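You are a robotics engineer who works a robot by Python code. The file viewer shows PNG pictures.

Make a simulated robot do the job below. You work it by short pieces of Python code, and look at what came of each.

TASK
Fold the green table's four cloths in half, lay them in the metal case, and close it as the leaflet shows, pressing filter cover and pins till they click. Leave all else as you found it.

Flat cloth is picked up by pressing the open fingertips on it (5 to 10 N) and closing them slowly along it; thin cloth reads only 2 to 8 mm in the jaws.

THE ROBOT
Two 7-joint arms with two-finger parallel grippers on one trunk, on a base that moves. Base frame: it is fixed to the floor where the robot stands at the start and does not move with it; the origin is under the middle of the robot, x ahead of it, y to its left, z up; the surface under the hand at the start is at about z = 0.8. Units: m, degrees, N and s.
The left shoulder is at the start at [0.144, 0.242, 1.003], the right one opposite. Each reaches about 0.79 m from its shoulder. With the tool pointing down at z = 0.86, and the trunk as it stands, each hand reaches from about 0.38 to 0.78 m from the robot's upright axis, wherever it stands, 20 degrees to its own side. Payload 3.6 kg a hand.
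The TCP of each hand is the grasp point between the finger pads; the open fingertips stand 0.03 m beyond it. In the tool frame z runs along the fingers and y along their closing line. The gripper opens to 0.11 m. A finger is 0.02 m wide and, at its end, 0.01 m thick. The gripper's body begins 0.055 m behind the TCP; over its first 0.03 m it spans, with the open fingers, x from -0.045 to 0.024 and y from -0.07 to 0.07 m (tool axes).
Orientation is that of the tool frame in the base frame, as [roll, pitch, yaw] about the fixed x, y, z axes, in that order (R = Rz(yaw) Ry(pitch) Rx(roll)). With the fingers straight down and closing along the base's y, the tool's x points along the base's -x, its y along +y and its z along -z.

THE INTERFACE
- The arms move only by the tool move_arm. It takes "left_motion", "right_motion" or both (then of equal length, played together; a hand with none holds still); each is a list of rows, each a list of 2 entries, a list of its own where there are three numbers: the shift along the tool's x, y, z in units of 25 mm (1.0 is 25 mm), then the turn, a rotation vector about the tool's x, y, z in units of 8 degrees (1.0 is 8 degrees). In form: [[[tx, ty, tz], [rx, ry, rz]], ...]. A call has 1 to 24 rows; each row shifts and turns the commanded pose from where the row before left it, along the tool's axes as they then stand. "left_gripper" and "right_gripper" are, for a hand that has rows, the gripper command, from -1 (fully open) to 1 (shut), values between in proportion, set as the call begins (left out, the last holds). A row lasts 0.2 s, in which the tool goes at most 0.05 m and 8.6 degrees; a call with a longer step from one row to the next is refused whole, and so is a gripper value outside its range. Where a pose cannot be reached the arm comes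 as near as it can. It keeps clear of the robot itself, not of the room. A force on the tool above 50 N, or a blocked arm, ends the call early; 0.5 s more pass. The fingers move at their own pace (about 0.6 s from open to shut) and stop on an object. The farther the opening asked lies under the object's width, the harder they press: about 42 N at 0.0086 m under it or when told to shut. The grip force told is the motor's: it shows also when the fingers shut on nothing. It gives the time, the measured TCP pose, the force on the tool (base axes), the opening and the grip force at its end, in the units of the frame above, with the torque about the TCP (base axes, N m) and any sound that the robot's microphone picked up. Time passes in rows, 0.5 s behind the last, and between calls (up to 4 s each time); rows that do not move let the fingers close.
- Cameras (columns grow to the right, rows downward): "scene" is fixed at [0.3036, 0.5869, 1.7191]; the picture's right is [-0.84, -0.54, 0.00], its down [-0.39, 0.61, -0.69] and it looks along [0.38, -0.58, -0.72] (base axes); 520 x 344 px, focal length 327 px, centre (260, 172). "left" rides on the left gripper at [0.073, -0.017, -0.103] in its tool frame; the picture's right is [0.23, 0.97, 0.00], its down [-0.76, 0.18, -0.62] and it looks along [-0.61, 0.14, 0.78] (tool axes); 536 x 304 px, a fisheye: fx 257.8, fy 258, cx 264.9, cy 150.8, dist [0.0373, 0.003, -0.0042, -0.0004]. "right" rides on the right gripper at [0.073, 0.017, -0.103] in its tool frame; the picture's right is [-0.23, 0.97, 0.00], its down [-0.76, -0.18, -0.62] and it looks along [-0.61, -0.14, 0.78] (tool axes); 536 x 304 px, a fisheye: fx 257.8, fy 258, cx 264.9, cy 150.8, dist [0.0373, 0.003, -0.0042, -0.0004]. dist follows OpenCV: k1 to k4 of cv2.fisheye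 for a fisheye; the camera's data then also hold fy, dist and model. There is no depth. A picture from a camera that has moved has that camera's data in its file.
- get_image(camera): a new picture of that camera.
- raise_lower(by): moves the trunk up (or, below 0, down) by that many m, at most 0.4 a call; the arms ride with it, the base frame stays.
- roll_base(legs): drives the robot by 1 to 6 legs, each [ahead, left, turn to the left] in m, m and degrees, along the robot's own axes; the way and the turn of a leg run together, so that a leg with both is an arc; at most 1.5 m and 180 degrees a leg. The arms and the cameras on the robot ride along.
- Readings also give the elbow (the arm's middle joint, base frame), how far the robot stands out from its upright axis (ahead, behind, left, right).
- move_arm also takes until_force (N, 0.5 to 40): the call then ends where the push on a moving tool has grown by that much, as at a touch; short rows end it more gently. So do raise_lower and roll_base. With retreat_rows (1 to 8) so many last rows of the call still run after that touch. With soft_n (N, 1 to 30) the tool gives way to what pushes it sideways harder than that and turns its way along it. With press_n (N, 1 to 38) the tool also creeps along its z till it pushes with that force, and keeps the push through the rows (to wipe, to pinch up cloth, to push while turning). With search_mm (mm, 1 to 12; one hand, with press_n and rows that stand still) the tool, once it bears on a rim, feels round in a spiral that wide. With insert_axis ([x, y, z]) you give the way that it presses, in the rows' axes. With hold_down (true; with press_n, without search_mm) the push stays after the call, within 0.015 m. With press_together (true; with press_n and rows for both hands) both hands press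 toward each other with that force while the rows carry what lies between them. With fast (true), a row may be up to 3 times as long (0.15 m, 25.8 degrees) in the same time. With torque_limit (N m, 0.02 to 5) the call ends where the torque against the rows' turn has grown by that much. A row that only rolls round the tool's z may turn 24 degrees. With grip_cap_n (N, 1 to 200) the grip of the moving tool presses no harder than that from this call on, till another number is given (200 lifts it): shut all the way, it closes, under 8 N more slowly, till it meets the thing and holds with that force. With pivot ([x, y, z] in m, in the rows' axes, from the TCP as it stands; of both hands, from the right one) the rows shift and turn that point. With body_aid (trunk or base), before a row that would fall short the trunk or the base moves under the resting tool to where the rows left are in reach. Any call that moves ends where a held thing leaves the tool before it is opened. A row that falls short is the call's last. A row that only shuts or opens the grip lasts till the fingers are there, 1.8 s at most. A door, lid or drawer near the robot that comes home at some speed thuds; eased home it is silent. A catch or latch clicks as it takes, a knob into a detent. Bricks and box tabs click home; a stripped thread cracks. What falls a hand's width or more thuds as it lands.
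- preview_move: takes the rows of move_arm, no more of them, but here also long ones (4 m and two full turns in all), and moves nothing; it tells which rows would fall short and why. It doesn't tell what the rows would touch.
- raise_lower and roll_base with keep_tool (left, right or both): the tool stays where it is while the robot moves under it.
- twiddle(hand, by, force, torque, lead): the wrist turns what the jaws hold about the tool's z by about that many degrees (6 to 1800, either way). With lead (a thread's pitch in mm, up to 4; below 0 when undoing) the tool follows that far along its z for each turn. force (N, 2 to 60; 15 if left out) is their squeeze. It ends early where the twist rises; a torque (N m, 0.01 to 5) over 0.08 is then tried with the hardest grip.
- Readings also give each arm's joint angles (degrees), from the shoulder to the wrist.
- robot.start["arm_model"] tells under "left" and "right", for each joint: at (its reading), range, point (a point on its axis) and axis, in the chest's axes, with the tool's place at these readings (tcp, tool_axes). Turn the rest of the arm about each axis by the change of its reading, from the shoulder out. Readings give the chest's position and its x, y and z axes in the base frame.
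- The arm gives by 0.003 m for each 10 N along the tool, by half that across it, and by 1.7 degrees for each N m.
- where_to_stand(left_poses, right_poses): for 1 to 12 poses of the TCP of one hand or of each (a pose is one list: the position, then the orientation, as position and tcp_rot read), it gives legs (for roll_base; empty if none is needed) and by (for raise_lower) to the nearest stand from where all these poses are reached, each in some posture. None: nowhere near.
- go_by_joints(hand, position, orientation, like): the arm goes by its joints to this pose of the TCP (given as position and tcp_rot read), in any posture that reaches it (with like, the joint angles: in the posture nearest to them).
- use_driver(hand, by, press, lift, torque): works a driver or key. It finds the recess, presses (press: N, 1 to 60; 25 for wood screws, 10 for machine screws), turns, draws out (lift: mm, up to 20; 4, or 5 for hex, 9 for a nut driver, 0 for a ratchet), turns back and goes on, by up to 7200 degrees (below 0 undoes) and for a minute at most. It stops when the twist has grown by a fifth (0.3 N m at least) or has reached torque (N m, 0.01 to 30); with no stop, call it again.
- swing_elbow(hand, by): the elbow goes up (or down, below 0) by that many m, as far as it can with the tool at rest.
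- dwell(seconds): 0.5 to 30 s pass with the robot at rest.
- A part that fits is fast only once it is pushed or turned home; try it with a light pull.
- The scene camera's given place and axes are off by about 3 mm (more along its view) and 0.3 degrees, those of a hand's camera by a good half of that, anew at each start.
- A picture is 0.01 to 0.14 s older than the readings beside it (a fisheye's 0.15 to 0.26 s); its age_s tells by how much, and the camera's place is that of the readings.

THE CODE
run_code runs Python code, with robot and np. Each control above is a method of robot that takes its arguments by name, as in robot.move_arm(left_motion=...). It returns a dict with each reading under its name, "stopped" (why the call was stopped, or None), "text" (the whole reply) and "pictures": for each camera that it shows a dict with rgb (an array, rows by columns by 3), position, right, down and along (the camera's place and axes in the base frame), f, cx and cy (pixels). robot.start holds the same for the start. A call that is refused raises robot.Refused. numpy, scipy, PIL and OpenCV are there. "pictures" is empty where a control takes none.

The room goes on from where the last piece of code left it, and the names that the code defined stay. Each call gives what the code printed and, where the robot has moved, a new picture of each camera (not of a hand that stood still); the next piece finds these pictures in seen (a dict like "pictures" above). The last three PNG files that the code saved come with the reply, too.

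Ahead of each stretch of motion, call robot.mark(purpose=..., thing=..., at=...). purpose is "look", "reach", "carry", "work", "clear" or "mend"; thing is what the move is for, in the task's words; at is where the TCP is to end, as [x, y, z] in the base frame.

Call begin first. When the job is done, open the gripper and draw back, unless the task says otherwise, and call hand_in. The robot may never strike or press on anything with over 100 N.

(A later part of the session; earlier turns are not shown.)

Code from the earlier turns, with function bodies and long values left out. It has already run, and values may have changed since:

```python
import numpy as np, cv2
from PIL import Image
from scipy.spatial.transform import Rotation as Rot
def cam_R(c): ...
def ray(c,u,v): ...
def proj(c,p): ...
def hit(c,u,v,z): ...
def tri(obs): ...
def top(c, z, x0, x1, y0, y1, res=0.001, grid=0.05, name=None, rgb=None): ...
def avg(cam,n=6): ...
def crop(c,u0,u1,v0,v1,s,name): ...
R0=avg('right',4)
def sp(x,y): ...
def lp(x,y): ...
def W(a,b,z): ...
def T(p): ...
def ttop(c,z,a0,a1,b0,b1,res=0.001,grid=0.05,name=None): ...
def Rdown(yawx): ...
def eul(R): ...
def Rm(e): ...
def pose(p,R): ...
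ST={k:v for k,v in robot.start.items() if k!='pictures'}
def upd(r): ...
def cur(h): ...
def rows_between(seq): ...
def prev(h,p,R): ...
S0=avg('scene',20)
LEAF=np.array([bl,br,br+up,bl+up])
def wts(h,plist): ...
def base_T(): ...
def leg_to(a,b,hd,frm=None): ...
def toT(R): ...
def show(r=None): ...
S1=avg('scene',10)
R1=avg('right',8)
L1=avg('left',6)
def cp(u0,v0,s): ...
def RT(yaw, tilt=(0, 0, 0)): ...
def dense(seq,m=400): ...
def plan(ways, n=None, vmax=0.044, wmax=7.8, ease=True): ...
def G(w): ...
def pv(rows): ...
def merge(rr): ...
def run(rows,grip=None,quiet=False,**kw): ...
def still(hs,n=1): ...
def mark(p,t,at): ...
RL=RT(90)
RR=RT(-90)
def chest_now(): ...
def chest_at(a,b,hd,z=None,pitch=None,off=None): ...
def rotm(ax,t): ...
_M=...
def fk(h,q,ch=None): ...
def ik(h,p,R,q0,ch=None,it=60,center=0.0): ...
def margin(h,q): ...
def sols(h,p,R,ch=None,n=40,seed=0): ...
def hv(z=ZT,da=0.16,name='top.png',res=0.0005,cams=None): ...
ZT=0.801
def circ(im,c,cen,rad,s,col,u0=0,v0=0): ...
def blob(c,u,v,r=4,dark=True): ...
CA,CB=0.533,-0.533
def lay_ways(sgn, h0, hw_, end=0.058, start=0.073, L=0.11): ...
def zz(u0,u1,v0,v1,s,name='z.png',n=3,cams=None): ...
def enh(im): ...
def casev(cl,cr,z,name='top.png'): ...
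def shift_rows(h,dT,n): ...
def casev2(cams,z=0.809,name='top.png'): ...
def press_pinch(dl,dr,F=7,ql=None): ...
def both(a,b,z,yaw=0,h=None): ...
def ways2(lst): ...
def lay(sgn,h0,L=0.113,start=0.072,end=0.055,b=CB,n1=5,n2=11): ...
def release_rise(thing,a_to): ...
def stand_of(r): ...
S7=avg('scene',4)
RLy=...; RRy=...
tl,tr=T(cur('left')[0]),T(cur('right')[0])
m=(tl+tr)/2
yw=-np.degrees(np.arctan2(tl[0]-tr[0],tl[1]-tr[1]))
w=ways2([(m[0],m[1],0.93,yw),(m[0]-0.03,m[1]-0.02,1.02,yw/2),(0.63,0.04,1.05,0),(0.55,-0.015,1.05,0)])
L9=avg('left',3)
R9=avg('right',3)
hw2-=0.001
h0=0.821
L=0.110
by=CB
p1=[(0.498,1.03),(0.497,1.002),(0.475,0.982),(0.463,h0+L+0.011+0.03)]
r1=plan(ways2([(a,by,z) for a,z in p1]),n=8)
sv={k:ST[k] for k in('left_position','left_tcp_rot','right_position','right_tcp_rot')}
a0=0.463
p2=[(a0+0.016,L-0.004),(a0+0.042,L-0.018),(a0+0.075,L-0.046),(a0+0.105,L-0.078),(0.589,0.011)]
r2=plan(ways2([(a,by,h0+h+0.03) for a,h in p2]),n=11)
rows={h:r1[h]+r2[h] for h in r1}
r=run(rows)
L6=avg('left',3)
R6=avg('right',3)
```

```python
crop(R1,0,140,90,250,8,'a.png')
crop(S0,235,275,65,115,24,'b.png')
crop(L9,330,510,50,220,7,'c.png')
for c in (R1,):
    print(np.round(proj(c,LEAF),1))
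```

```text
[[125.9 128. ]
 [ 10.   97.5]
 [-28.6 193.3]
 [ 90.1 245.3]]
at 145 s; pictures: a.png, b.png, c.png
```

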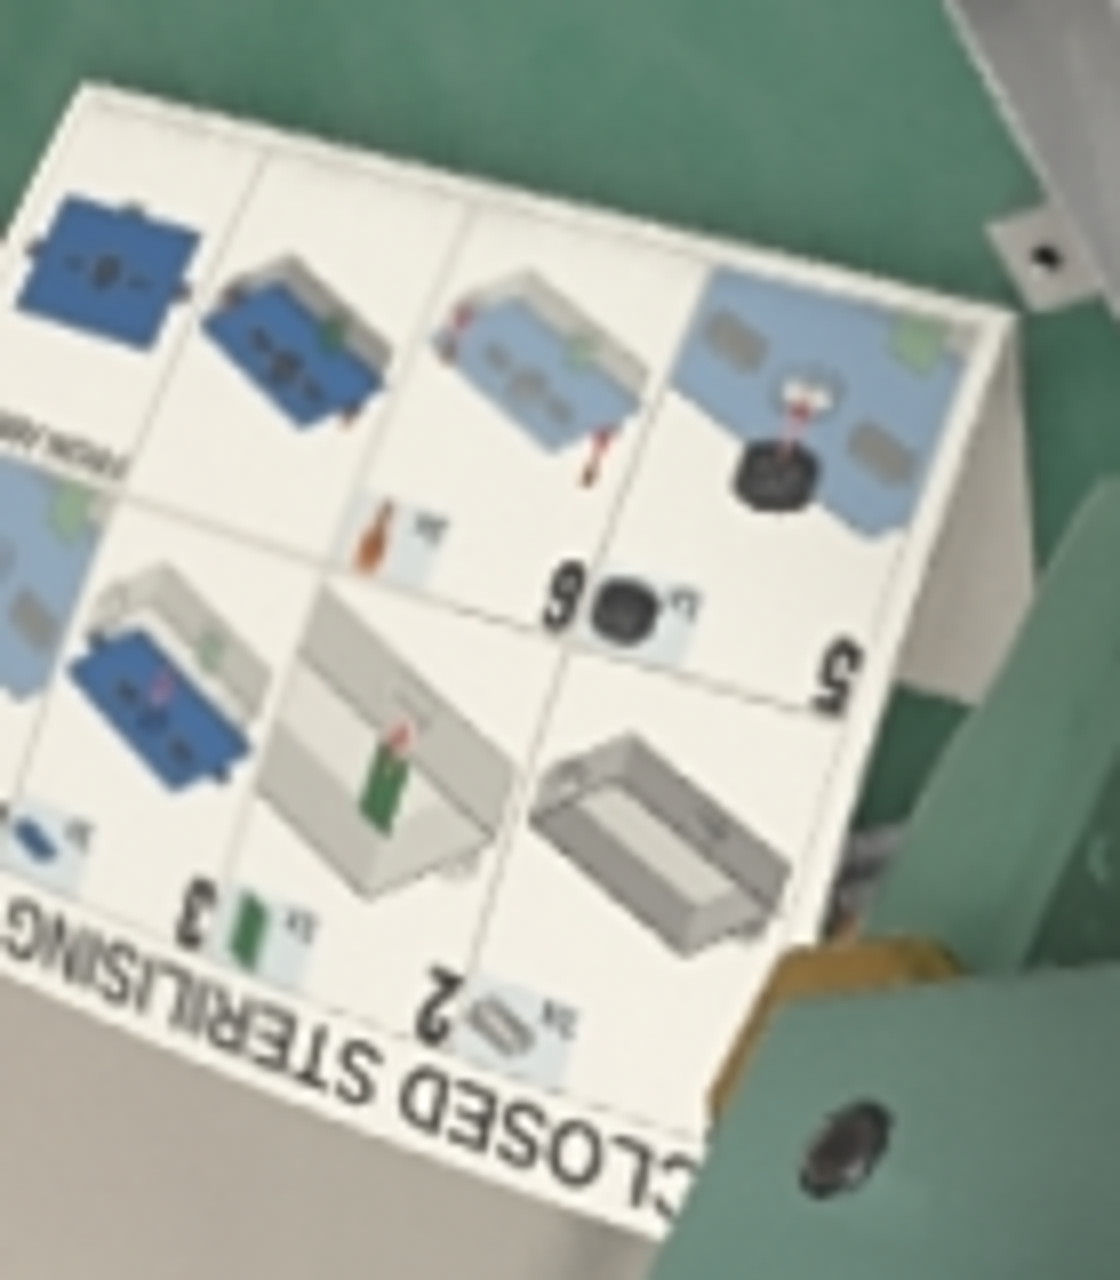

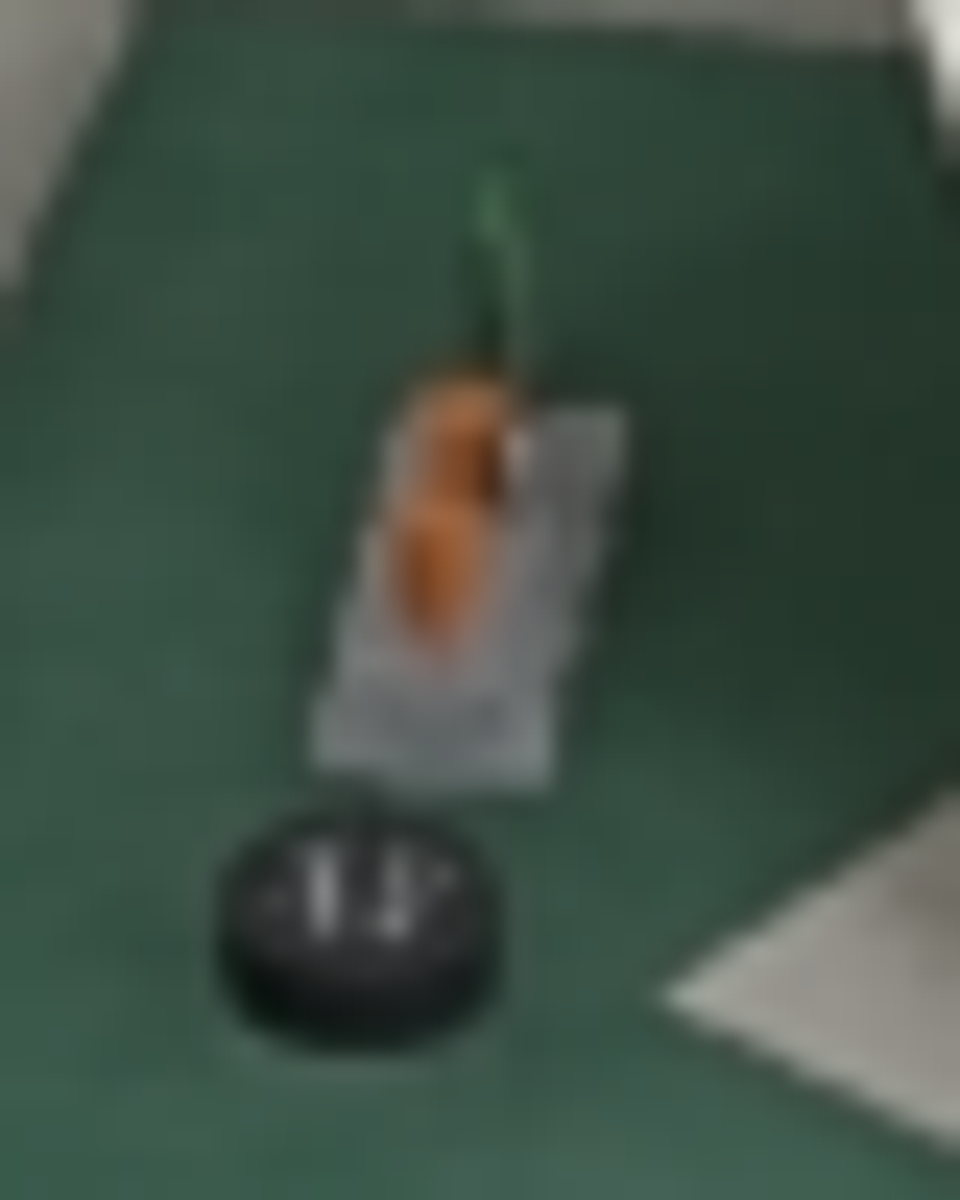

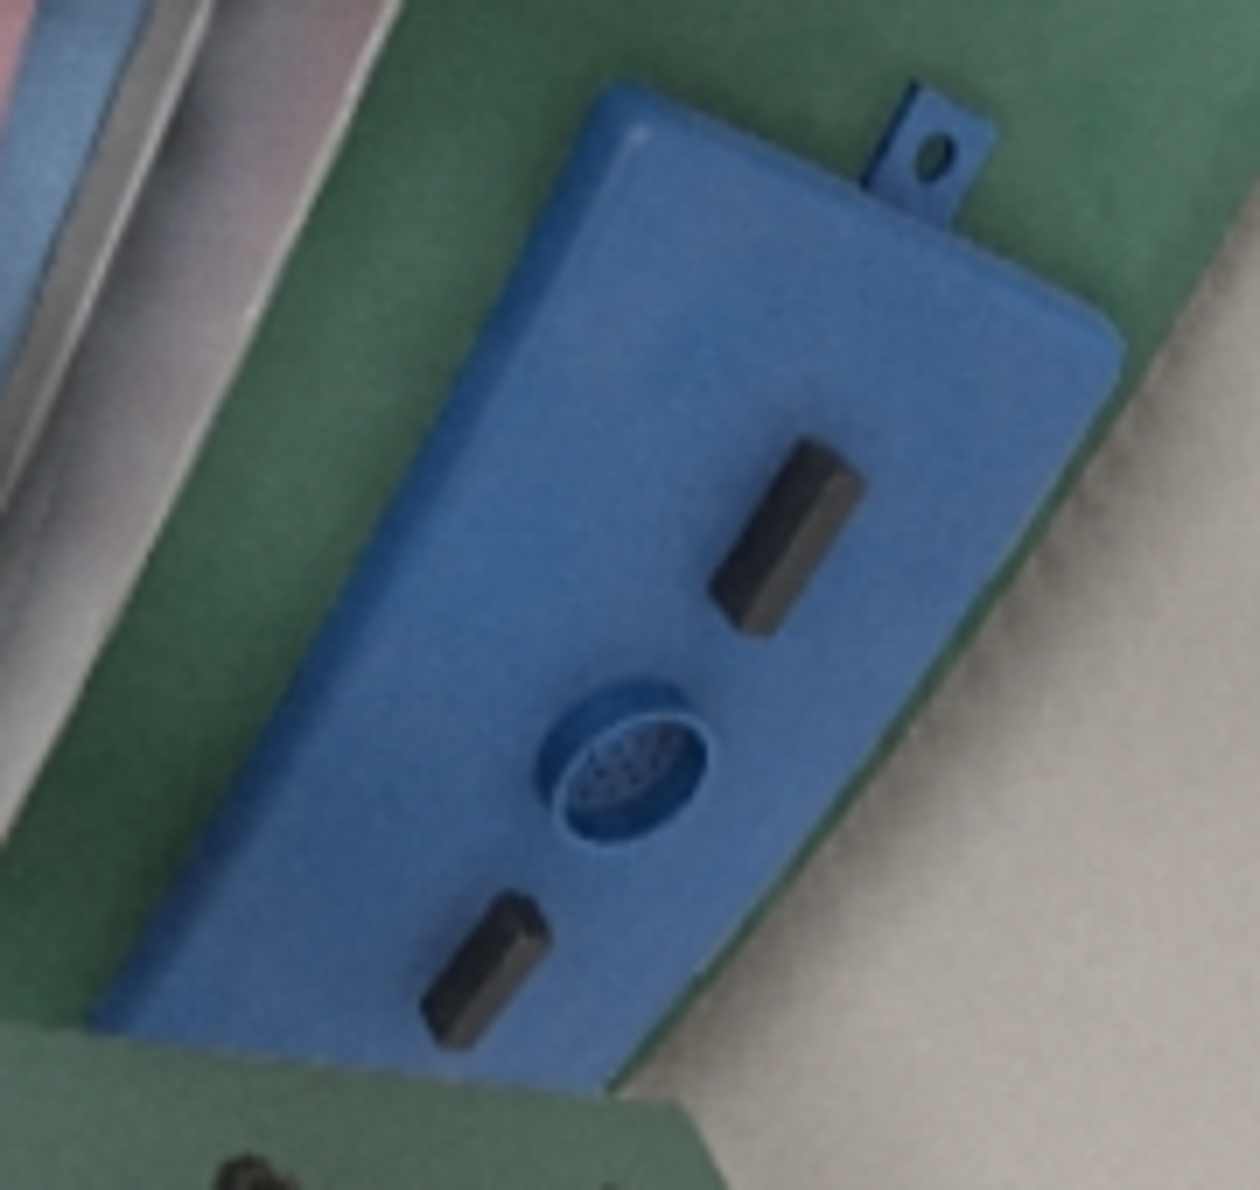

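```python
def handcam(h,p,R):
    c=dict(R1 if h=='right' else L1)
    p0,R0_=(np.array(robot.start[h+'_position']),Rm(robot.start[h+'_tcp_rot'])); c0=robot.start['pictures'][h]
    c['position']=p+R@(R0_.T@(c0['position']-p0))
    for k in('right','down','along'): c[k]=R@(R0_.T@c0[k])
    return c
c64=handcam('right',W(0.5911,-0.6058,0.8907),RT(-174.8,(-0.35,0.57,0)))
f=cp(235,65,24)
for nm,s,rr in[('pin1',(435,520),(72,260)),('pin2',(465,400),(56,257)),('card',(492,205),(37,262)),('holder FL',(553,790),(84,228))]:
    p,e=tri([(S0,*f(*s)),(c64,*rr)]); print(nm,np.round(T(p),3),e)
print('cover',T(hit(S0,*f(360,900),0.822)),T(hit(S0,*f(215,930),0.815)),T(hit(S0,*f(505,930),0.815)))
LT=T(LEAF)
uu,vv=np.meshgrid(np.linspace(0,1,43),np.linspace(0,1,31))
LP=(LEAF[0]+uu[...,None]*(LEAF[1]-LEAF[0])+vv[...,None]*(LEAF[3]-LEAF[0])).reshape(-1,3)
def segd(P,a,b):
    d=b-a; t=np.clip((P-a)@d/(d@d),0,1); return np.linalg.norm(P-a-t[:,None]*d,axis=1).min()
def clear(h,q,ch=None):
    p,R,pts_,axs=fk(h,q,ch)
    out={'upper':segd(LP,pts_[1],pts_[3])-0.05,'fore':segd(LP,pts_[3],pts_[5])-0.045,'wrist':segd(LP,pts_[5]-0.06*axs[5],pts_[5]+0.06*axs[5])-0.045,'neck':segd(LP,pts_[5],p-0.085*R[:,2])-0.045}
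    Q=(LP-p)@R
    def box(lo,hi): return np.linalg.norm(np.maximum(np.maximum(np.array(lo)-Q,Q-np.array(hi)),0),axis=1).min()
    out['body']=box([-0.048,-0.075,-0.12],[0.03,0.075,-0.05]); out['cam']=box([0.02,-0.04,-0.135],[0.1,0.04,-0.085]); out['fing']=box([-0.012,-0.04,-0.055],[0.012,0.04,0.03])
    k=min(out,key=out.get); return round(out[k],3),k
def swivel_best(h,p,R,ch,n=10):
    best=[]
    for j3 in np.linspace(-140,-40,n):
        q,e,pts_=ik(h,p,R,[95,25,j3,45,110,-85,0],ch)
        if e<5e-4: best.append((clear(h,q,ch),np.round(q).astype(int).tolist(),round(margin(h,q)),np.round(T(pts_[3]),2).tolist()))
    return best
for st in[(0.19,-0.47,33),(0.19,-0.47,20),(0.2,-0.48,30)]:
    ch=chest_at(*st)
    for lean in(0,10,20):
        b=swivel_best('right',W(0.80,-1.025,0.885),RT(-90,(-lean,0,0)),ch,5)
        print(st,lean,np.round(toT(RT(-90,(-lean,0,0)))[:,2],2))
        for x in b: print('    ',x)
```

```text
pin1 [ 0.8   -0.941  0.858] [array([-0.5,  0.9]), array([-2.6,  1.1])]
pin2 [ 0.804 -0.991  0.855] [array([-0.6,  1. ]), array([-2.9,  1. ])]
card [ 0.81  -1.046  0.869] [array([-0.7,  0.9]), array([-2.8,  0.6])]
holder FL [ 0.769 -0.91   0.817] [array([-0.3,  1. ]), array([-2.7,  1.5])]
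cover [ 0.79810566 -0.86604284  0.822     ] [ 0.8267927  -0.86047957  0.815     ] [ 0.76967818 -0.87126999  0.815     ]
(0.19, -0.47, 33) 0 [ 0.  0. -1.]
     ((np.float64(0.032), 'fore'), [102, 86, -147, 35, 157, -75, -99], 0, [0.58, -0.88, 1.19])
     ((np.float64(0.031), 'fore'), [99, 86, -142, 35, 156, -75, -98], 5, [0.58, -0.88, 1.18])
     ((np.float64(0.029), 'fore'), [79, 87, -118, 35, 151, -76, -96], 13, [0.57, -0.88, 1.18])
     ((np.float64(0.027), 'fore'), [61, 87, -96, 35, 148, -77, -96], 16, [0.57, -0.88, 1.18])
     ((np.float64(0.026), 'fore'), [44, 87, -77, 35, 146, -78, -95], 18, [0.57, -0.88, 1.18])
(0.19, -0.47, 33) 10 [ 0.   -0.17 -0.98]
     ((np.float64(0.023), 'fore'), [124, 94, -147, 50, 120, -75, -79], 0, [0.55, -0.9, 1.18])
     ((np.float64(0.026), 'fore'), [105, 93, -133, 50, 123, -73, -80], 14, [0.55, -0.9, 1.19])
     ((np.float64(0.028), 'fore'), [83, 92, -113, 50, 125, -71, -81], 34, [0.56, -0.89, 1.19])
     ((np.float64(0.029), 'fore'), [63, 92, -95, 50, 127, -70, -82], 37, [0.56, -0.89, 1.19])
     ((np.float64(0.03), 'fore'), [45, 92, -78, 50, 128, -69, -82], 36, [0.56, -0.89, 1.2])
(0.19, -0.47, 33) 20 [ 0.   -0.34 -0.94]
     ((np.float64(0.01), 'fore'), [130, 98, -147, 59, 100, -78, -65], 0, [0.54, -0.9, 1.17])
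     ((np.float64(0.017), 'fore'), [106, 95, -131, 59, 105, -73, -66], 16, [0.55, -0.9, 1.19])
     ((np.float64(0.02), 'fore'), [84, 94, -112, 59, 108, -71, -67], 35, [0.55, -0.9, 1.19])
     ((np.float64(0.023), 'fore'), [64, 93, -95, 59, 109, -69, -67], 52, [0.55, -0.9, 1.2])
     ((np.float64(0.024), 'fore'), [46, 93, -79, 59, 111, -68, -68], 53, [0.55, -0.89, 1.2])
(0.19, -0.47, 20) 0 [ 0.  0. -1.]
     ((np.float64(0.018), 'fore'), [87, 65, -126, 25, 154, -81, -94], 10, [0.56, -0.88, 1.16])
     ((np.float64(0.015), 'fore'), [82, 66, -109, 25, 143, -84, -91], 21, [0.56, -0.89, 1.16])
     ((np.float64(0.01), 'fore'), [74, 67, -88, 25, 130, -88, -88], 23, [0.56, -0.89, 1.15])
     ((np.float64(0.004), 'fore'), [66, 66, -64, 25, 115, -93, -86], 23, [0.55, -0.89, 1.14])
     ((np.float64(-0.004), 'fore'), [58, 63, -36, 25, 97, -99, -84], 23, [0.55, -0.88, 1.13])
(0.19, -0.47, 20) 10 [ 0.   -0.17 -0.98]
     ((np.float64(0.026), 'fore'), [98, 70, -132, 43, 132, -72, -80], 15, [0.55, -0.9, 1.19])
     ((np.float64(0.02), 'fore'), [89, 72, -114, 43, 124, -76, -77], 33, [0.54, -0.9, 1.18])
     ((np.float64(0.013), 'fore'), [77, 72, -93, 43, 115, -81, -75], 41, [0.54, -0.91, 1.16])
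     ((np.float64(0.004), 'fore'), [63, 72, -69, 43, 107, -87, -73], 41, [0.53, -0.91, 1.15])
     ((np.float64(-0.009), 'fore'), [49, 68, -39, 43, 94, -95, -72], 41, [0.53, -0.9, 1.12])
(0.19, -0.47, 20) 20 [ 0.   -0.34 -0.94]
     ((np.float64(0.022), 'fore'), [103, 70, -138, 52, 117, -69, -67], 9, [0.55, -0.9, 1.2])
     ((np.float64(0.015), 'fore'), [92, 73, -118, 52, 109, -75, -64], 29, [0.54, -0.91, 1.18])
     ((np.float64(0.008), 'fore'), [79, 74, -97, 52, 103, -80, -63], 50, [0.53, -0.91, 1.17])
     ((np.float64(-0.001), 'fore'), [64, 73, -73, 52, 96, -86, -62], 50, [0.53, -0.91, 1.15])
     ((np.float64(-0.014), 'fore'), [47, 70, -44, 52, 87, -94, -62], 50, [0.52, -0.91, 1.12])
(0.2, -0.48, 30) 0 [ 0.  0. -1.]
     ((np.float64(0.035), 'fore'), [114, 88, -147, 45, 142, -74, -90], 0, [0.56, -0.91, 1.19])
     ((np.float64(0.034), 'fore'), [99, 88, -130, 45, 140, -75, -89], 17, [0.56, -0.91, 1.19])
     ((np.float64(0.032), 'fore'), [79, 89, -108, 45, 139, -76, -88], 25, [0.56, -0.91, 1.19])
     ((np.float64(0.032), 'fore'), [59, 89, -87, 45, 138, -77, -88], 26, [0.56, -0.91, 1.19])
     ((np.float64(0.031), 'fore'), [40, 89, -67, 45, 137, -77, -87], 27, [0.56, -0.91, 1.18])
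(0.2, -0.48, 30) 10 [ 0.   -0.17 -0.98]
     ((np.float64(0.026), 'fore'), [125, 93, -147, 56, 116, -76, -73], 0, [0.54, -0.92, 1.19])
     ((np.float64(0.028), 'fore'), [102, 92, -127, 56, 118, -74, -74], 20, [0.55, -0.92, 1.19])
     ((np.float64(0.03), 'fore'), [81, 91, -107, 56, 119, -73, -75], 40, [0.55, -0.92, 1.19])
     ((np.float64(0.031), 'fore'), [61, 91, -88, 56, 120, -72, -75], 44, [0.55, -0.92, 1.19])
     ((np.float64(0.032), 'fore'), [41, 92, -69, 56, 121, -72, -75], 43, [0.55, -0.92, 1.2])
(0.2, -0.48, 30) 20 [ 0.   -0.34 -0.94]
     ((np.float64(0.016), 'fore'), [127, 94, -147, 64, 101, -77, -60], 0, [0.54, -0.92, 1.18])
     ((np.float64(0.02), 'fore'), [104, 93, -127, 64, 103, -75, -61], 20, [0.54, -0.92, 1.19])
     ((np.float64(0.022), 'fore'), [83, 92, -108, 64, 104, -74, -61], 39, [0.54, -0.92, 1.19])
     ((np.float64(0.023), 'fore'), [63, 92, -89, 64, 105, -73, -61], 55, [0.55, -0.92, 1.2])
     ((np.float64(0.024), 'fore'), [42, 92, -70, 64, 106, -72, -62], 55, [0.55, -0.92, 1.2])
at 145 s; pictures: none, as the robot has not moved
```

```python
cen=W(0.10388,-0.41983,0.0)
im=np.array(Image.fromarray(S7['rgb'][180:300,345:455]).resize((110*10,120*10),Image.BICUBIC))
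for z,rad,col in [(0.8,0.08,(255,0,0)),(0.75,0.08,(255,255,0)),(0.7,0.08,(255,0,255)),(0.62,0.11,(0,255,255)),(0.45,0.14,(0,255,0))]:
    circ(im,S7,cen+[0,0,z],rad,10,col,345,180)
Image.fromarray(im).save('col.png')
crop(R9,380,536,10,200,6,'a.png')
def trunk(zc):
    pitch=np.interp(zc,[1.009,1.209,1.323,2],[20.4,7.4,0,0]); return dict(z=zc,pitch=pitch,off=0.355*np.sin(np.radians(pitch)))
def fam(h,p,R,ch,n=25,seed=0):
    rs=np.random.RandomState(seed); out=[]
    for _ in range(n):
        q0=[rs.uniform(-50,150),rs.uniform(10,130),rs.uniform(-147,-40),45,rs.uniform(60,160),-80,rs.uniform(-90,30)]
        q,e,pts_=ik(h,p,R,q0,ch,it=40)
        if e<5e-4 and q[5]<0 and margin(h,q)>4: out.append((clear(h,q,ch),np.round(q).astype(int).tolist(),round(margin(h,q)),np.round(T(pts_[3]),2).tolist()))
    return sorted(out,key=lambda o:-o[0][0])
tg={'card':W(0.805,-1.035,0.895),'pin2':W(0.803,-0.99,0.868),'pin1':W(0.80,-0.95,0.868),'cover':W(0.798,-0.866,0.84)}
for zc in(1.209,1.26):
  for st in[(0.19,-0.47,38),(0.19,-0.47,50)]:
    ch=chest_at(*st,**trunk(zc))
    for k,p in tg.items():
        o=fam('right',p,RT(-90),ch); print(zc,st,k,o[0] if o else None, o[-1][0] if o else None)
```

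```text
1.209 (0.19, -0.47, 38) card None None
1.209 (0.19, -0.47, 38) pin2 ((np.float64(0.03), 'fore'), [27, 94, -79, 47, 159, -64, -99], 5, [0.59, -0.86, 1.2]) (np.float64(0.014), 'fore')
1.209 (0.19, -0.47, 38) pin1 ((np.float64(0.036), 'fore'), [2, 101, -60, 61, 160, -54, -96], 4, [0.6, -0.86, 1.24]) (np.float64(-0.04), 'fore')
1.209 (0.19, -0.47, 38) cover ((np.float64(0.005), 'fore'), [-4, 101, -48, 76, 140, -45, -77], 24, [0.6, -0.85, 1.24]) (np.float64(-0.028), 'fore')
1.209 (0.19, -0.47, 50) card None None
1.209 (0.19, -0.47, 50) pin2 ((np.float64(0.029), 'fore'), [24, 93, -126, 39, -139, -66, -127], 21, [0.65, -0.79, 1.19]) (np.float64(-0.043), 'fore')
1.209 (0.19, -0.47, 50) pin1 ((np.float64(0.039), 'fore'), [11, 101, -101, 57, -156, -53, -126], 8, [0.65, -0.78, 1.24]) (np.float64(-0.029), 'fore')
1.209 (0.19, -0.47, 50) cover ((np.float64(0.013), 'fore'), [37, 106, -103, 75, 158, -39, -96], 6, [0.63, -0.8, 1.26]) (np.float64(-0.04), 'fore')
1.26 (0.19, -0.47, 38) card None None
1.26 (0.19, -0.47, 38) pin2 ((np.float64(0.026), 'fore'), [33, 82, -88, 32, 160, -67, -101], 4, [0.59, -0.85, 1.2]) (np.float64(0.02), 'fore')
1.26 (0.19, -0.47, 38) pin1 ((np.float64(0.032), 'fore'), [56, 89, -108, 50, 148, -58, -91], 16, [0.58, -0.86, 1.23]) (np.float64(0.03), 'fore')
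1.26 (0.19, -0.47, 38) cover ((np.float64(0.001), 'fore'), [82, 87, -131, 66, 131, -50, -72], 16, [0.59, -0.86, 1.23]) (np.float64(-0.004), 'fore')
1.26 (0.19, -0.47, 50) card None None
1.26 (0.19, -0.47, 50) pin2 ((np.float64(-0.003), 'fore'), [149, 118, -129, 24, 96, -88, -96], 18, [0.59, -0.82, 1.15]) (np.float64(-0.013), 'fore')
1.26 (0.19, -0.47, 50) pin1 ((np.float64(0.013), 'fore'), [117, 115, -141, 49, 123, -72, -86], 6, [0.56, -0.85, 1.19]) (np.float64(-0.016), 'fore')
1.26 (0.19, -0.47, 50) cover ((np.float64(0.015), 'fore'), [40, 97, -110, 67, 159, -37, -97], 5, [0.63, -0.8, 1.26]) (np.float64(-0.041), 'fore')
at 145 s; pictures: col.png, a.png
```

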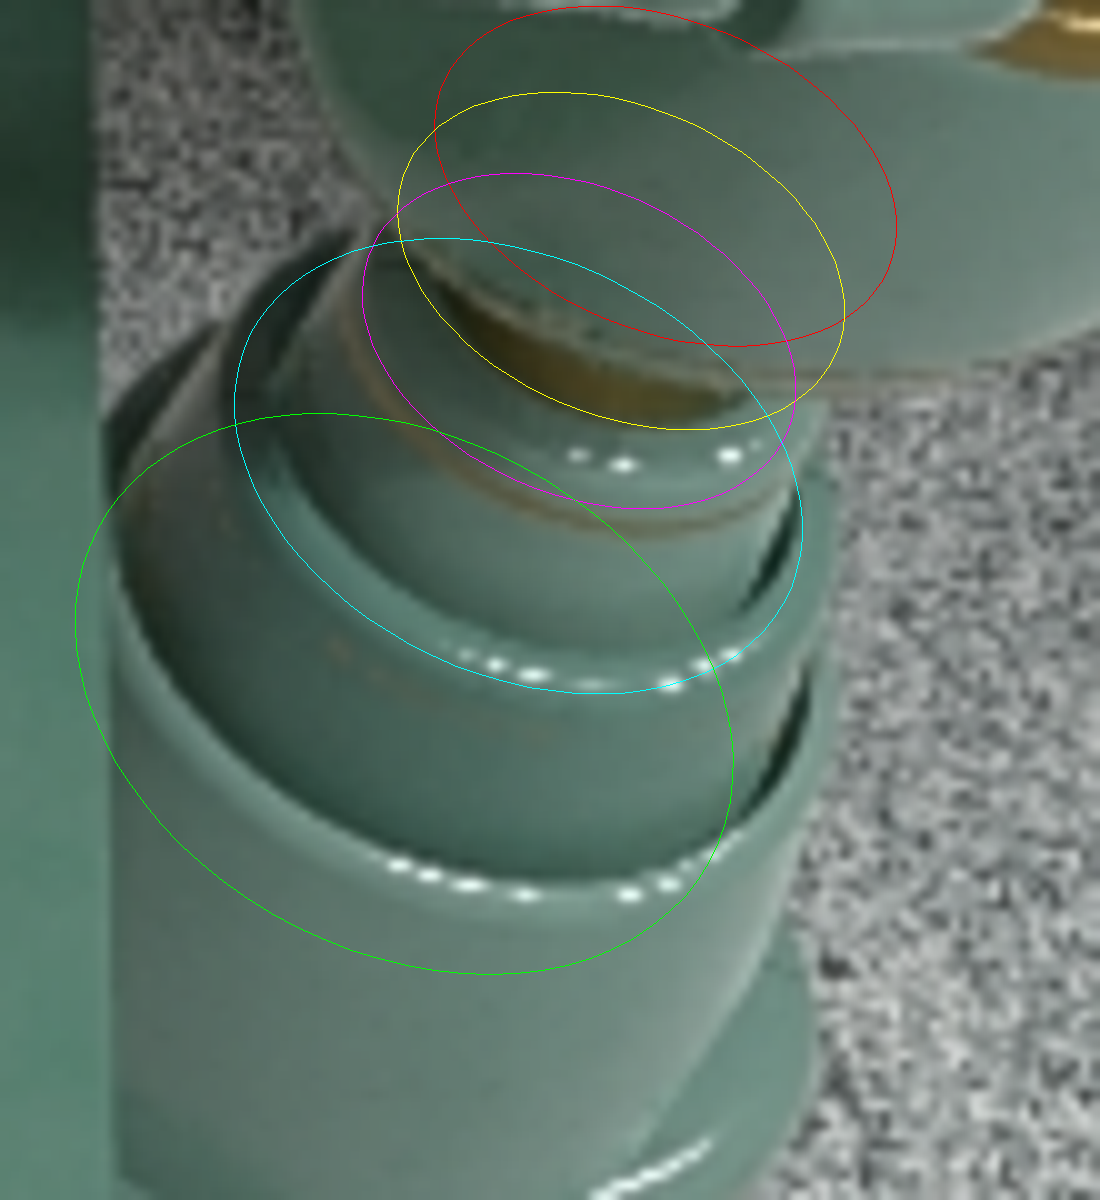

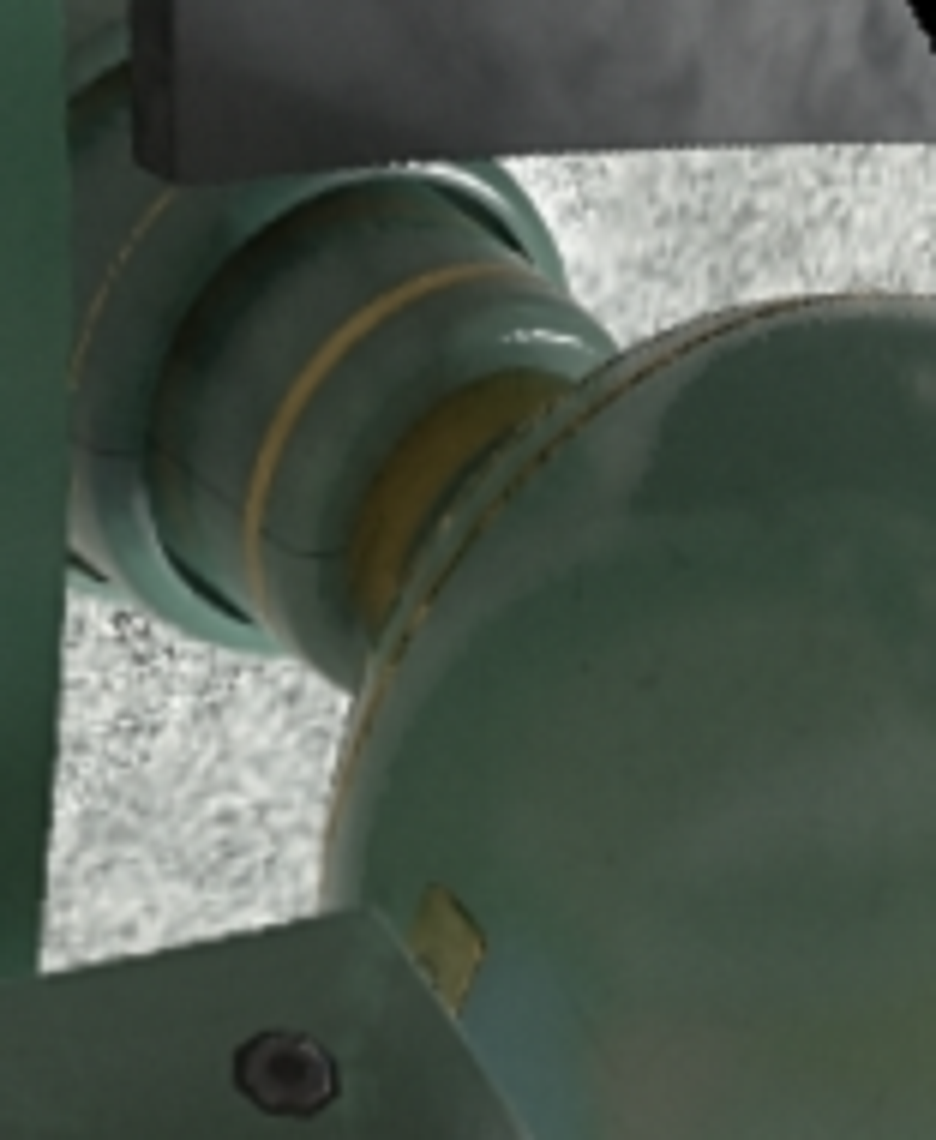

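```python
def ik3(h,p,R,j3,ch,q0=None):
    # IK with joint 3 held
    m=_M[h]; q=np.array(q0 if q0 is not None else [80,45,j3,55,110,-85,-30],float); q[2]=j3; idx=[0,1,3,4,5,6]
    for i in range(30):
        pp,RRr,pts_,axs=fk(h,q,ch)
        e=np.r_[p-pp,0.3*Rot.from_matrix(R@RRr.T).as_rotvec()]
        if np.linalg.norm(e)<1e-4: break
        J=np.vstack([np.cross(axs,pp-pts_).T,0.3*axs.T])[:,idx]
        dq=np.degrees(np.linalg.solve(J.T@J+1e-5*np.eye(6),J.T@e)); s=np.abs(dq).max()
        if s>20: dq*=20/s
        q[idx]+=dq; q=np.clip(q,m['rg'][:,0]+2,m['rg'][:,1]-2)
    return q,np.linalg.norm(e),pts_
import time; t0=time.time()
for k,p in tg.items():
  for h,hds,yaw in[('right',[10,20,30],-90),('left',[-70,-85,-100,-110],90)]:
    res=[]
    for zc in(1.209,1.26,1.31):
      for hd in hds:
        ch=chest_at(0.195,-0.475,hd,**trunk(zc))
        if np.linalg.norm(p+[0,0,0.19]-fk(h,[80,45,-90,55,110,-85,-30],ch)[2][1])>0.602: continue
        for j3 in(-90,-125):
            q,e,pts_=ik3(h,p,RT(yaw),j3,ch)
            if e<3e-4: res.append((clear(h,q,ch),zc,hd,np.round(q).astype(int).tolist()))
    res.sort(key=lambda o:-o[0][0]); print(k,h)
    for o in res[:3]: print('   ',o)
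    for o in [x for x in res if x[1]==1.209][:2]: print('   *',o)
print(time.time()-t0)
```

```text
card right
    ((np.float64(0.036), 'fore'), 1.209, 30, [90, 84, -125, 34, 149, -79, -95])
    ((np.float64(0.031), 'fore'), 1.209, 30, [64, 84, -90, 34, 141, -82, -92])
    ((np.float64(0.027), 'fore'), 1.209, 20, [88, 66, -125, 25, 153, -83, -93])
   * ((np.float64(0.036), 'fore'), 1.209, 30, [90, 84, -125, 34, 149, -79, -95])
   * ((np.float64(0.031), 'fore'), 1.209, 30, [64, 84, -90, 34, 141, -82, -92])
card left
    ((np.float64(0.038), 'fore'), 1.209, -110, [90, 75, -125, 31, 150, -80, -8])
    ((np.float64(0.029), 'fore'), 1.209, -110, [72, 77, -90, 31, 134, -86, -4])
   * ((np.float64(0.038), 'fore'), 1.209, -110, [90, 75, -125, 31, 150, -80, -8])
   * ((np.float64(0.029), 'fore'), 1.209, -110, [72, 77, -90, 31, 134, -86, -4])
pin2 right
    ((np.float64(0.028), 'fore'), 1.26, 30, [71, 74, -125, 34, 158, -66, -96])
    ((np.float64(0.021), 'fore'), 1.209, 30, [93, 87, -125, 51, 137, -71, -84])
    ((np.float64(0.021), 'fore'), 1.26, 30, [52, 76, -90, 34, 140, -71, -90])
   * ((np.float64(0.021), 'fore'), 1.209, 30, [93, 87, -125, 51, 137, -71, -84])
   * ((np.float64(0.019), 'fore'), 1.209, 30, [61, 88, -90, 51, 134, -73, -83])
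pin2 left
    ((np.float64(0.032), 'fore'), 1.26, -110, [71, 73, -125, 34, 158, -66, -15])
    ((np.float64(0.029), 'fore'), 1.209, -110, [93, 87, -125, 50, 137, -71, -4])
    ((np.float64(0.026), 'fore'), 1.209, -110, [62, 87, -90, 50, 133, -74, -2])
   * ((np.float64(0.029), 'fore'), 1.209, -110, [93, 87, -125, 50, 137, -71, -4])
   * ((np.float64(0.026), 'fore'), 1.209, -110, [62, 87, -90, 50, 133, -74, -2])
pin1 right
    ((np.float64(0.029), 'fore'), 1.26, 30, [80, 79, -125, 51, 141, -61, -83])
    ((np.float64(0.023), 'fore'), 1.26, 30, [54, 81, -90, 51, 131, -66, -79])
    ((np.float64(0.02), 'fore'), 1.26, 20, [81, 62, -125, 40, 144, -66, -83])
   * ((np.float64(0.017), 'fore'), 1.209, 30, [64, 91, -90, 63, 127, -71, -73])
   * ((np.float64(0.016), 'fore'), 1.209, 30, [99, 91, -125, 63, 126, -72, -72])
pin1 left
    ((np.float64(0.038), 'fore'), 1.26, -110, [78, 85, -125, 53, 142, -59, -9])
    ((np.float64(0.036), 'fore'), 1.26, -110, [48, 86, -90, 53, 136, -62, -6])
    ((np.float64(0.034), 'fore'), 1.209, -110, [57, 95, -90, 64, 132, -66, -1])
   * ((np.float64(0.034), 'fore'), 1.209, -110, [57, 95, -90, 64, 132, -66, -1])
   * ((np.float64(0.033), 'fore'), 1.209, -100, [98, 80, -125, 60, 129, -71, 5])
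cover right
    ((np.float64(-0.002), 'fore'), 1.26, 30, [81, 77, -125, 64, 127, -54, -66])
    ((np.float64(-0.002), 'fore'), 1.31, 30, [66, 64, -125, 47, 142, -50, -78])
    ((np.float64(-0.008), 'fore'), 1.26, 30, [55, 78, -90, 64, 118, -61, -61])
   * ((np.float64(-0.011), 'fore'), 1.209, 30, [97, 88, -125, 76, 117, -65, -57])
   * ((np.float64(-0.012), 'fore'), 1.209, 20, [96, 70, -125, 70, 122, -65, -57])
cover left
    ((np.float64(0.017), 'wrist'), 1.31, -110, [55, 82, -125, 57, 153, -39, -23])
    ((np.float64(0.013), 'wrist'), 1.31, -110, [27, 83, -90, 57, 143, -42, -17])
    ((np.float64(0.012), 'wrist'), 1.31, -85, [65, 43, -125, 25, 151, -62, -16])
   * ((np.float64(0.01), 'wrist'), 1.209, -110, [36, 104, -90, 79, 139, -43, -13])
   * ((np.float64(0.003), 'wrist'), 1.209, -70, [92, 39, -125, 48, 134, -70, 3])
0.13942265510559082
at 145 s; pictures: none, as the robot has not moved
```

```python
tl,tr=T(cur('left')[0]),T(cur('right')[0])
mark('clear','yellow cloth',W(0.575,-0.71,1.02))
r=run(still(['left','right'],1),grip={'left':G(0.014),'right':G(0.014)},quiet=True)
rows=plan({'left':[(W(tl[0],tl[1],0.90),RL),(W(0.575,-0.40,0.96),RT(105)),(W(0.55,-0.22,1.0),RT(150))],
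           'right':[(W(tr[0],tr[1],0.90),RR),(W(0.585,-0.645,0.96),RT(-97)),(W(0.575,-0.71,1.02),RT(-120))]})
print(pv(rows))
r=run(rows)
L10=avg('left',4); R10=avg('right',4); S10=avg('scene',4)
Image.fromarray(np.vstack([ttop(c,0.822,0.40,0.66,-0.74,-0.33,res=0.0004,grid=0.02) for c in (R10,L10)])).save('top.png')
```

```text
(10, 'every row is in reach')
  > left joints allow a turn about the tool's z of: [270.0, -130.0]
  > right joints allow a turn about the tool's z of: [170.0, -220.0]
t 147.9 base [ 0.104 -0.41   0.3  ] chest [ 0.148 -0.412  1.209] pitch 7.4 travel [-0.323, 0.441] out [0.53, 0.3, 0.51, 0.56]
left [ 0.5493 -0.2194  0.9998] x [-0.867  0.498  0.   ] z [-0.001 -0.002 -1.   ] F [-0.1 -0.3 -0.1] M [ 0.04 -0.01  0.  ] w 0.0143 0.1 elb [0.407 0.029 1.233] q [105.2, 44.9, -102.9, 111.9, 122.1, -97.2, 65.8]
right [ 0.5756 -0.7099  1.0196] x [-0.505 -0.863  0.002] z [-0.001 -0.002 -1.   ] F [ 0.1 -0.   0.2] M [-0.01  0.02  0.  ] w 0.0143 0.1 elb [ 0.359 -0.901  1.19 ] q [91.1, 57.5, -81.3, 105.2, 126.1, -115.6, 26.2]
at 148 s; pictures: scene, right, left, top.png
```

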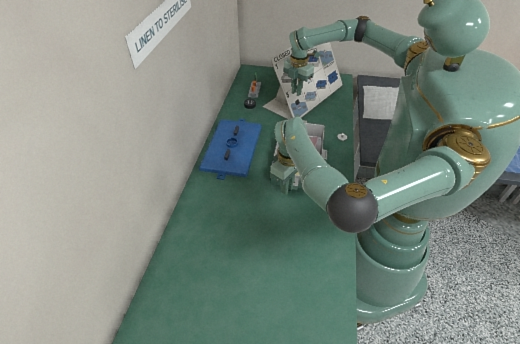

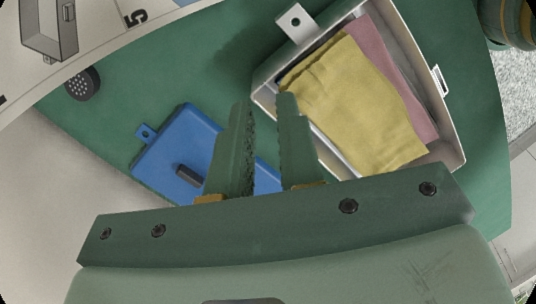

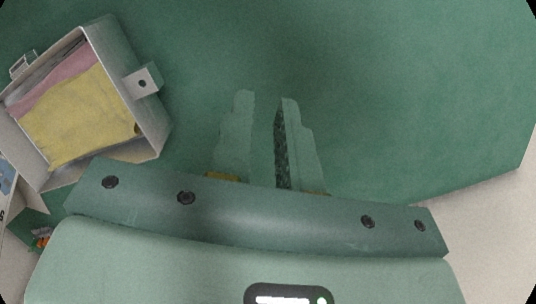

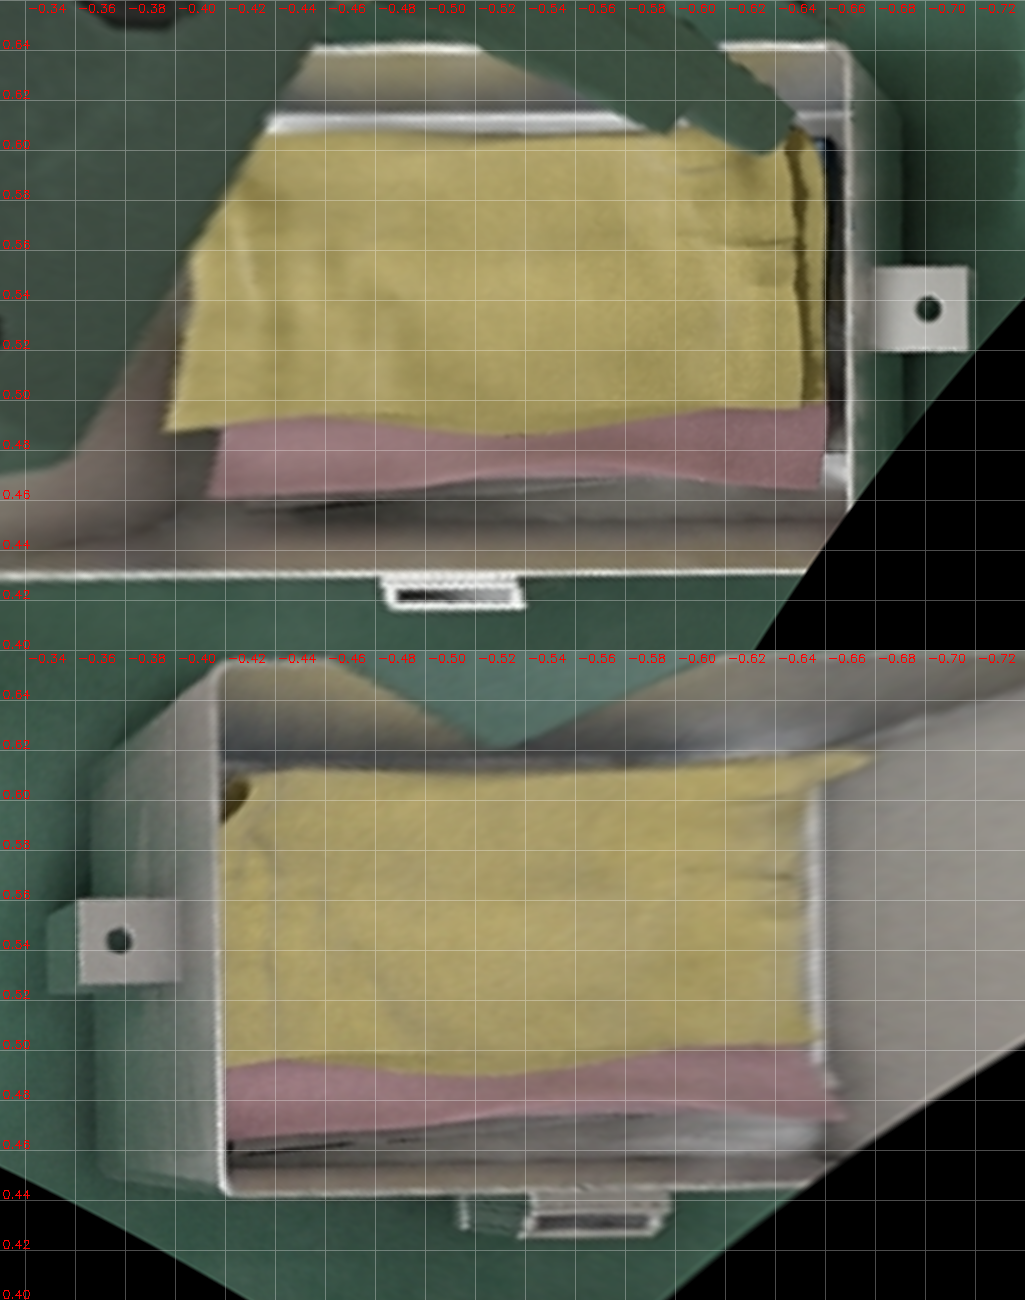

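```python
f=cp(380,10,6)
p,e=tri([(R9,*f(175,180)),(R0,*lp(950,240)),(S1,357.5,162.3)]); print('grey corner',T(p),e)
p,e=tri([(R9,*f(175,180)),(R0,*lp(950,240))]); print('grey corner',T(p),e)
im=np.array(Image.fromarray(R10['rgb'][0:160,0:240]).resize((240*6,160*6),Image.BICUBIC))
for t in np.linspace(0,1,21):
    u=(proj(R10,LEAF[0]+t*(LEAF[3]-LEAF[0]))+.5)*6; cv2.circle(im,tuple(np.int32(u)),3,(255,0,0),-1)
Image.fromarray(im).save('a.png')
def virt(stand,lst,h):
    # express poses meant for 'stand' as the same relative poses at the present stand
    a0,b0,h0=base_T(); a1,b1,h1=stand
    Rz=Rot.from_euler('z',h0-h1,degrees=True).as_matrix()
    return [(W(a0,b0,0.)+Rz@(p-W(a1,b1,0.)),Rz@R) for p,R in lst]
S1st=(0.195,-0.475,30)
path=[(W(0.80,-0.70,1.02),RR),(W(0.805,-0.90,1.02),RR),(W(0.805,-1.035,0.97),RR),(W(0.805,-1.035,0.895),RR)]
print(pv(plan({'right':virt(S1st,path,'right')})))
path=[(W(0.80,-0.70,1.02),RR),(W(0.805,-0.90,1.02),RR),(W(0.805,-1.045,0.97),RR),(W(0.805,-1.045,0.895),RR)]
print(pv(plan({'right':virt(S1st,path,'right')})))
```

```text
grey corner [ 0.28407047 -0.57397134  0.79344755] [array([-3.5,  0.6]), array([-0.3,  0.8]), array([ 1.5, -0.2])]
grey corner [ 0.28072487 -0.57428743  0.79748738] [array([-0.3,  1. ]), array([-1.2,  0.2])]
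(20, 'every row is in reach')
(20, 'every row is in reach')
at 148 s; pictures: scene, a.png
```

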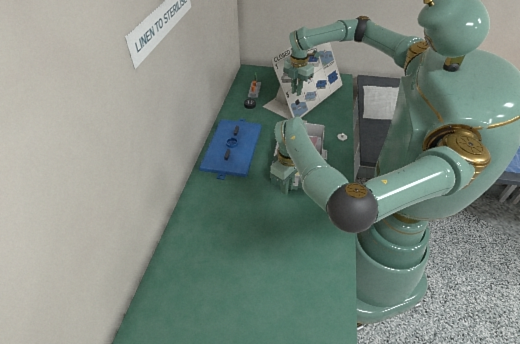

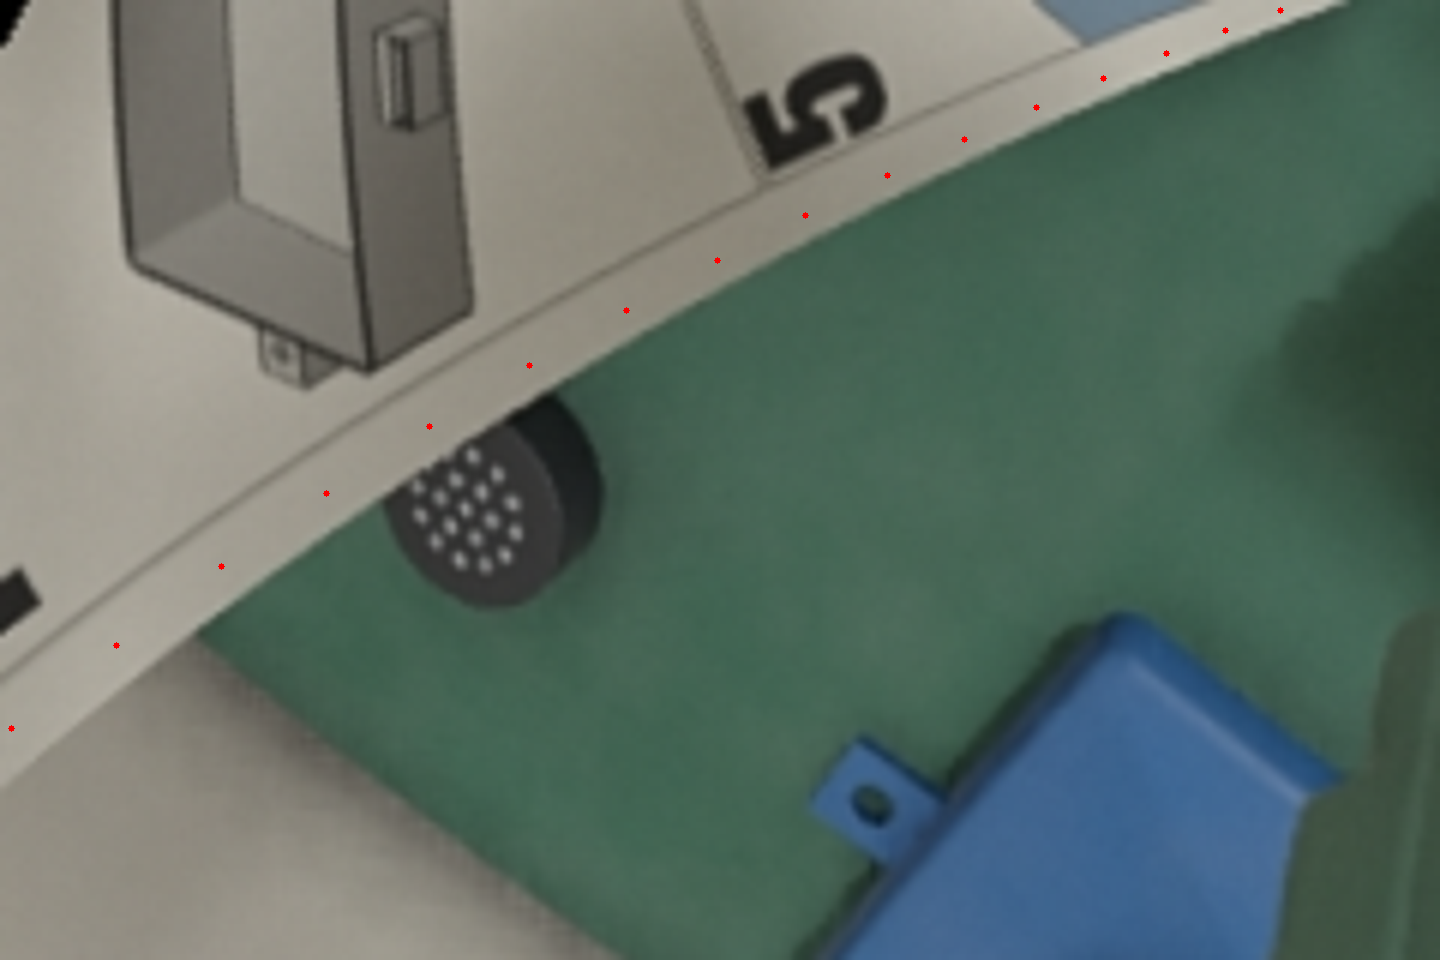

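```python
mark('reach','green card',W(0.805,-1.04,0.895))
r=upd(robot.roll_base(legs=[leg_to(*S1st)])); show(r)
path=[(W(0.80,-0.70,1.02),RR),(W(0.805,-0.88,1.02),RR),(W(0.805,-0.99,1.0),RR)]
rows=plan({'right':path}); print(pv(rows))
```

```text
t 150.0 base [ 0.193 -0.479 29.5  ] chest [ 0.234 -0.456  1.209] pitch 7.4 travel [-0.322, 0.441] out [0.53, 0.3, 0.51, 0.56]
left [ 0.4884 -0.0917  0.9995] x [-1.     0.007  0.   ] z [-0.    -0.002 -1.   ] F [ 0.1 -0.1 -0.2] M [0.02 0.02 0.01] w 0.0143 0.0 elb [0.242 0.057 1.233] q [105.2, 44.7, -102.9, 111.9, 122.0, -97.2, 66.0]
right [ 0.7512 -0.5039  1.0199] x [-0.014 -1.     0.002] z [-0.    -0.002 -1.   ] F [0.2 0.  0. ] M [-0.    0.02  0.  ] w 0.0143 0.0 elb [ 0.658 -0.778  1.191] q [91.2, 57.5, -81.3, 105.3, 126.2, -115.7, 26.4]
(13, 'every row is in reach')
at 150 s; pictures: scene, right, left
```

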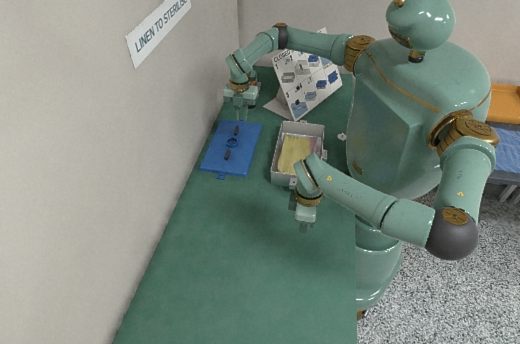

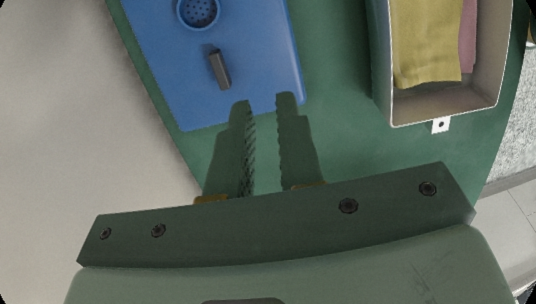

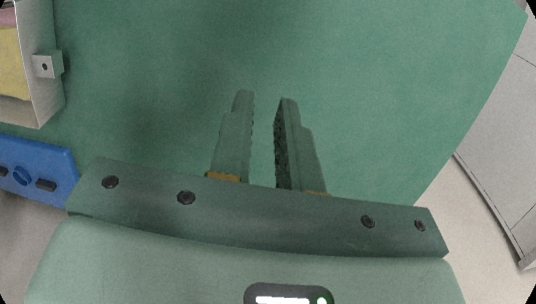

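```python
R11=avg('right',3)
rows=plan({'right':[(W(0.795,-0.68,1.02),RR),(W(0.805,-0.85,1.02),RR),(W(0.805,-0.96,1.015),RR)]})
r=run(rows,grip={'right':G(0.035)})
print(clear('right',ST['right_joint angles']))
R12=avg('right',4); crop(R12,140,400,0,170,5,'a.png')
```

```text
> right joints allow a turn about the tool's z of: [230.0, -110.0]
t 152.9 base [ 0.193 -0.479 29.5  ] chest [ 0.233 -0.456  1.209] pitch 7.4 travel [-0.322, 0.441] out [0.5, 0.3, 0.51, 0.8]
left [ 0.4881 -0.0919  0.9997] x [-1.     0.007  0.   ] z [-0.    -0.002 -1.   ] F [ 0.1 -0.1 -0.1] M [0.02 0.02 0.01] w 0.0143 0.1 elb [0.242 0.057 1.233] q [105.2, 44.7, -102.9, 111.9, 122.1, -97.2, 66.0]
right [ 0.8046 -0.9604  1.0148] x [-0.003 -1.    -0.002] z [-0.003  0.002 -1.   ] F [-0.   0.2 -0.1] M [-0.04 -0.01  0.  ] w 0.0352 0.0 elb [ 0.517 -0.933  1.217] q [79.0, 97.2, -75.6, 67.6, 127.2, -105.9, -56.1]
(np.float64(0.057), 'body')
at 153 s; pictures: scene, right, a.png
```

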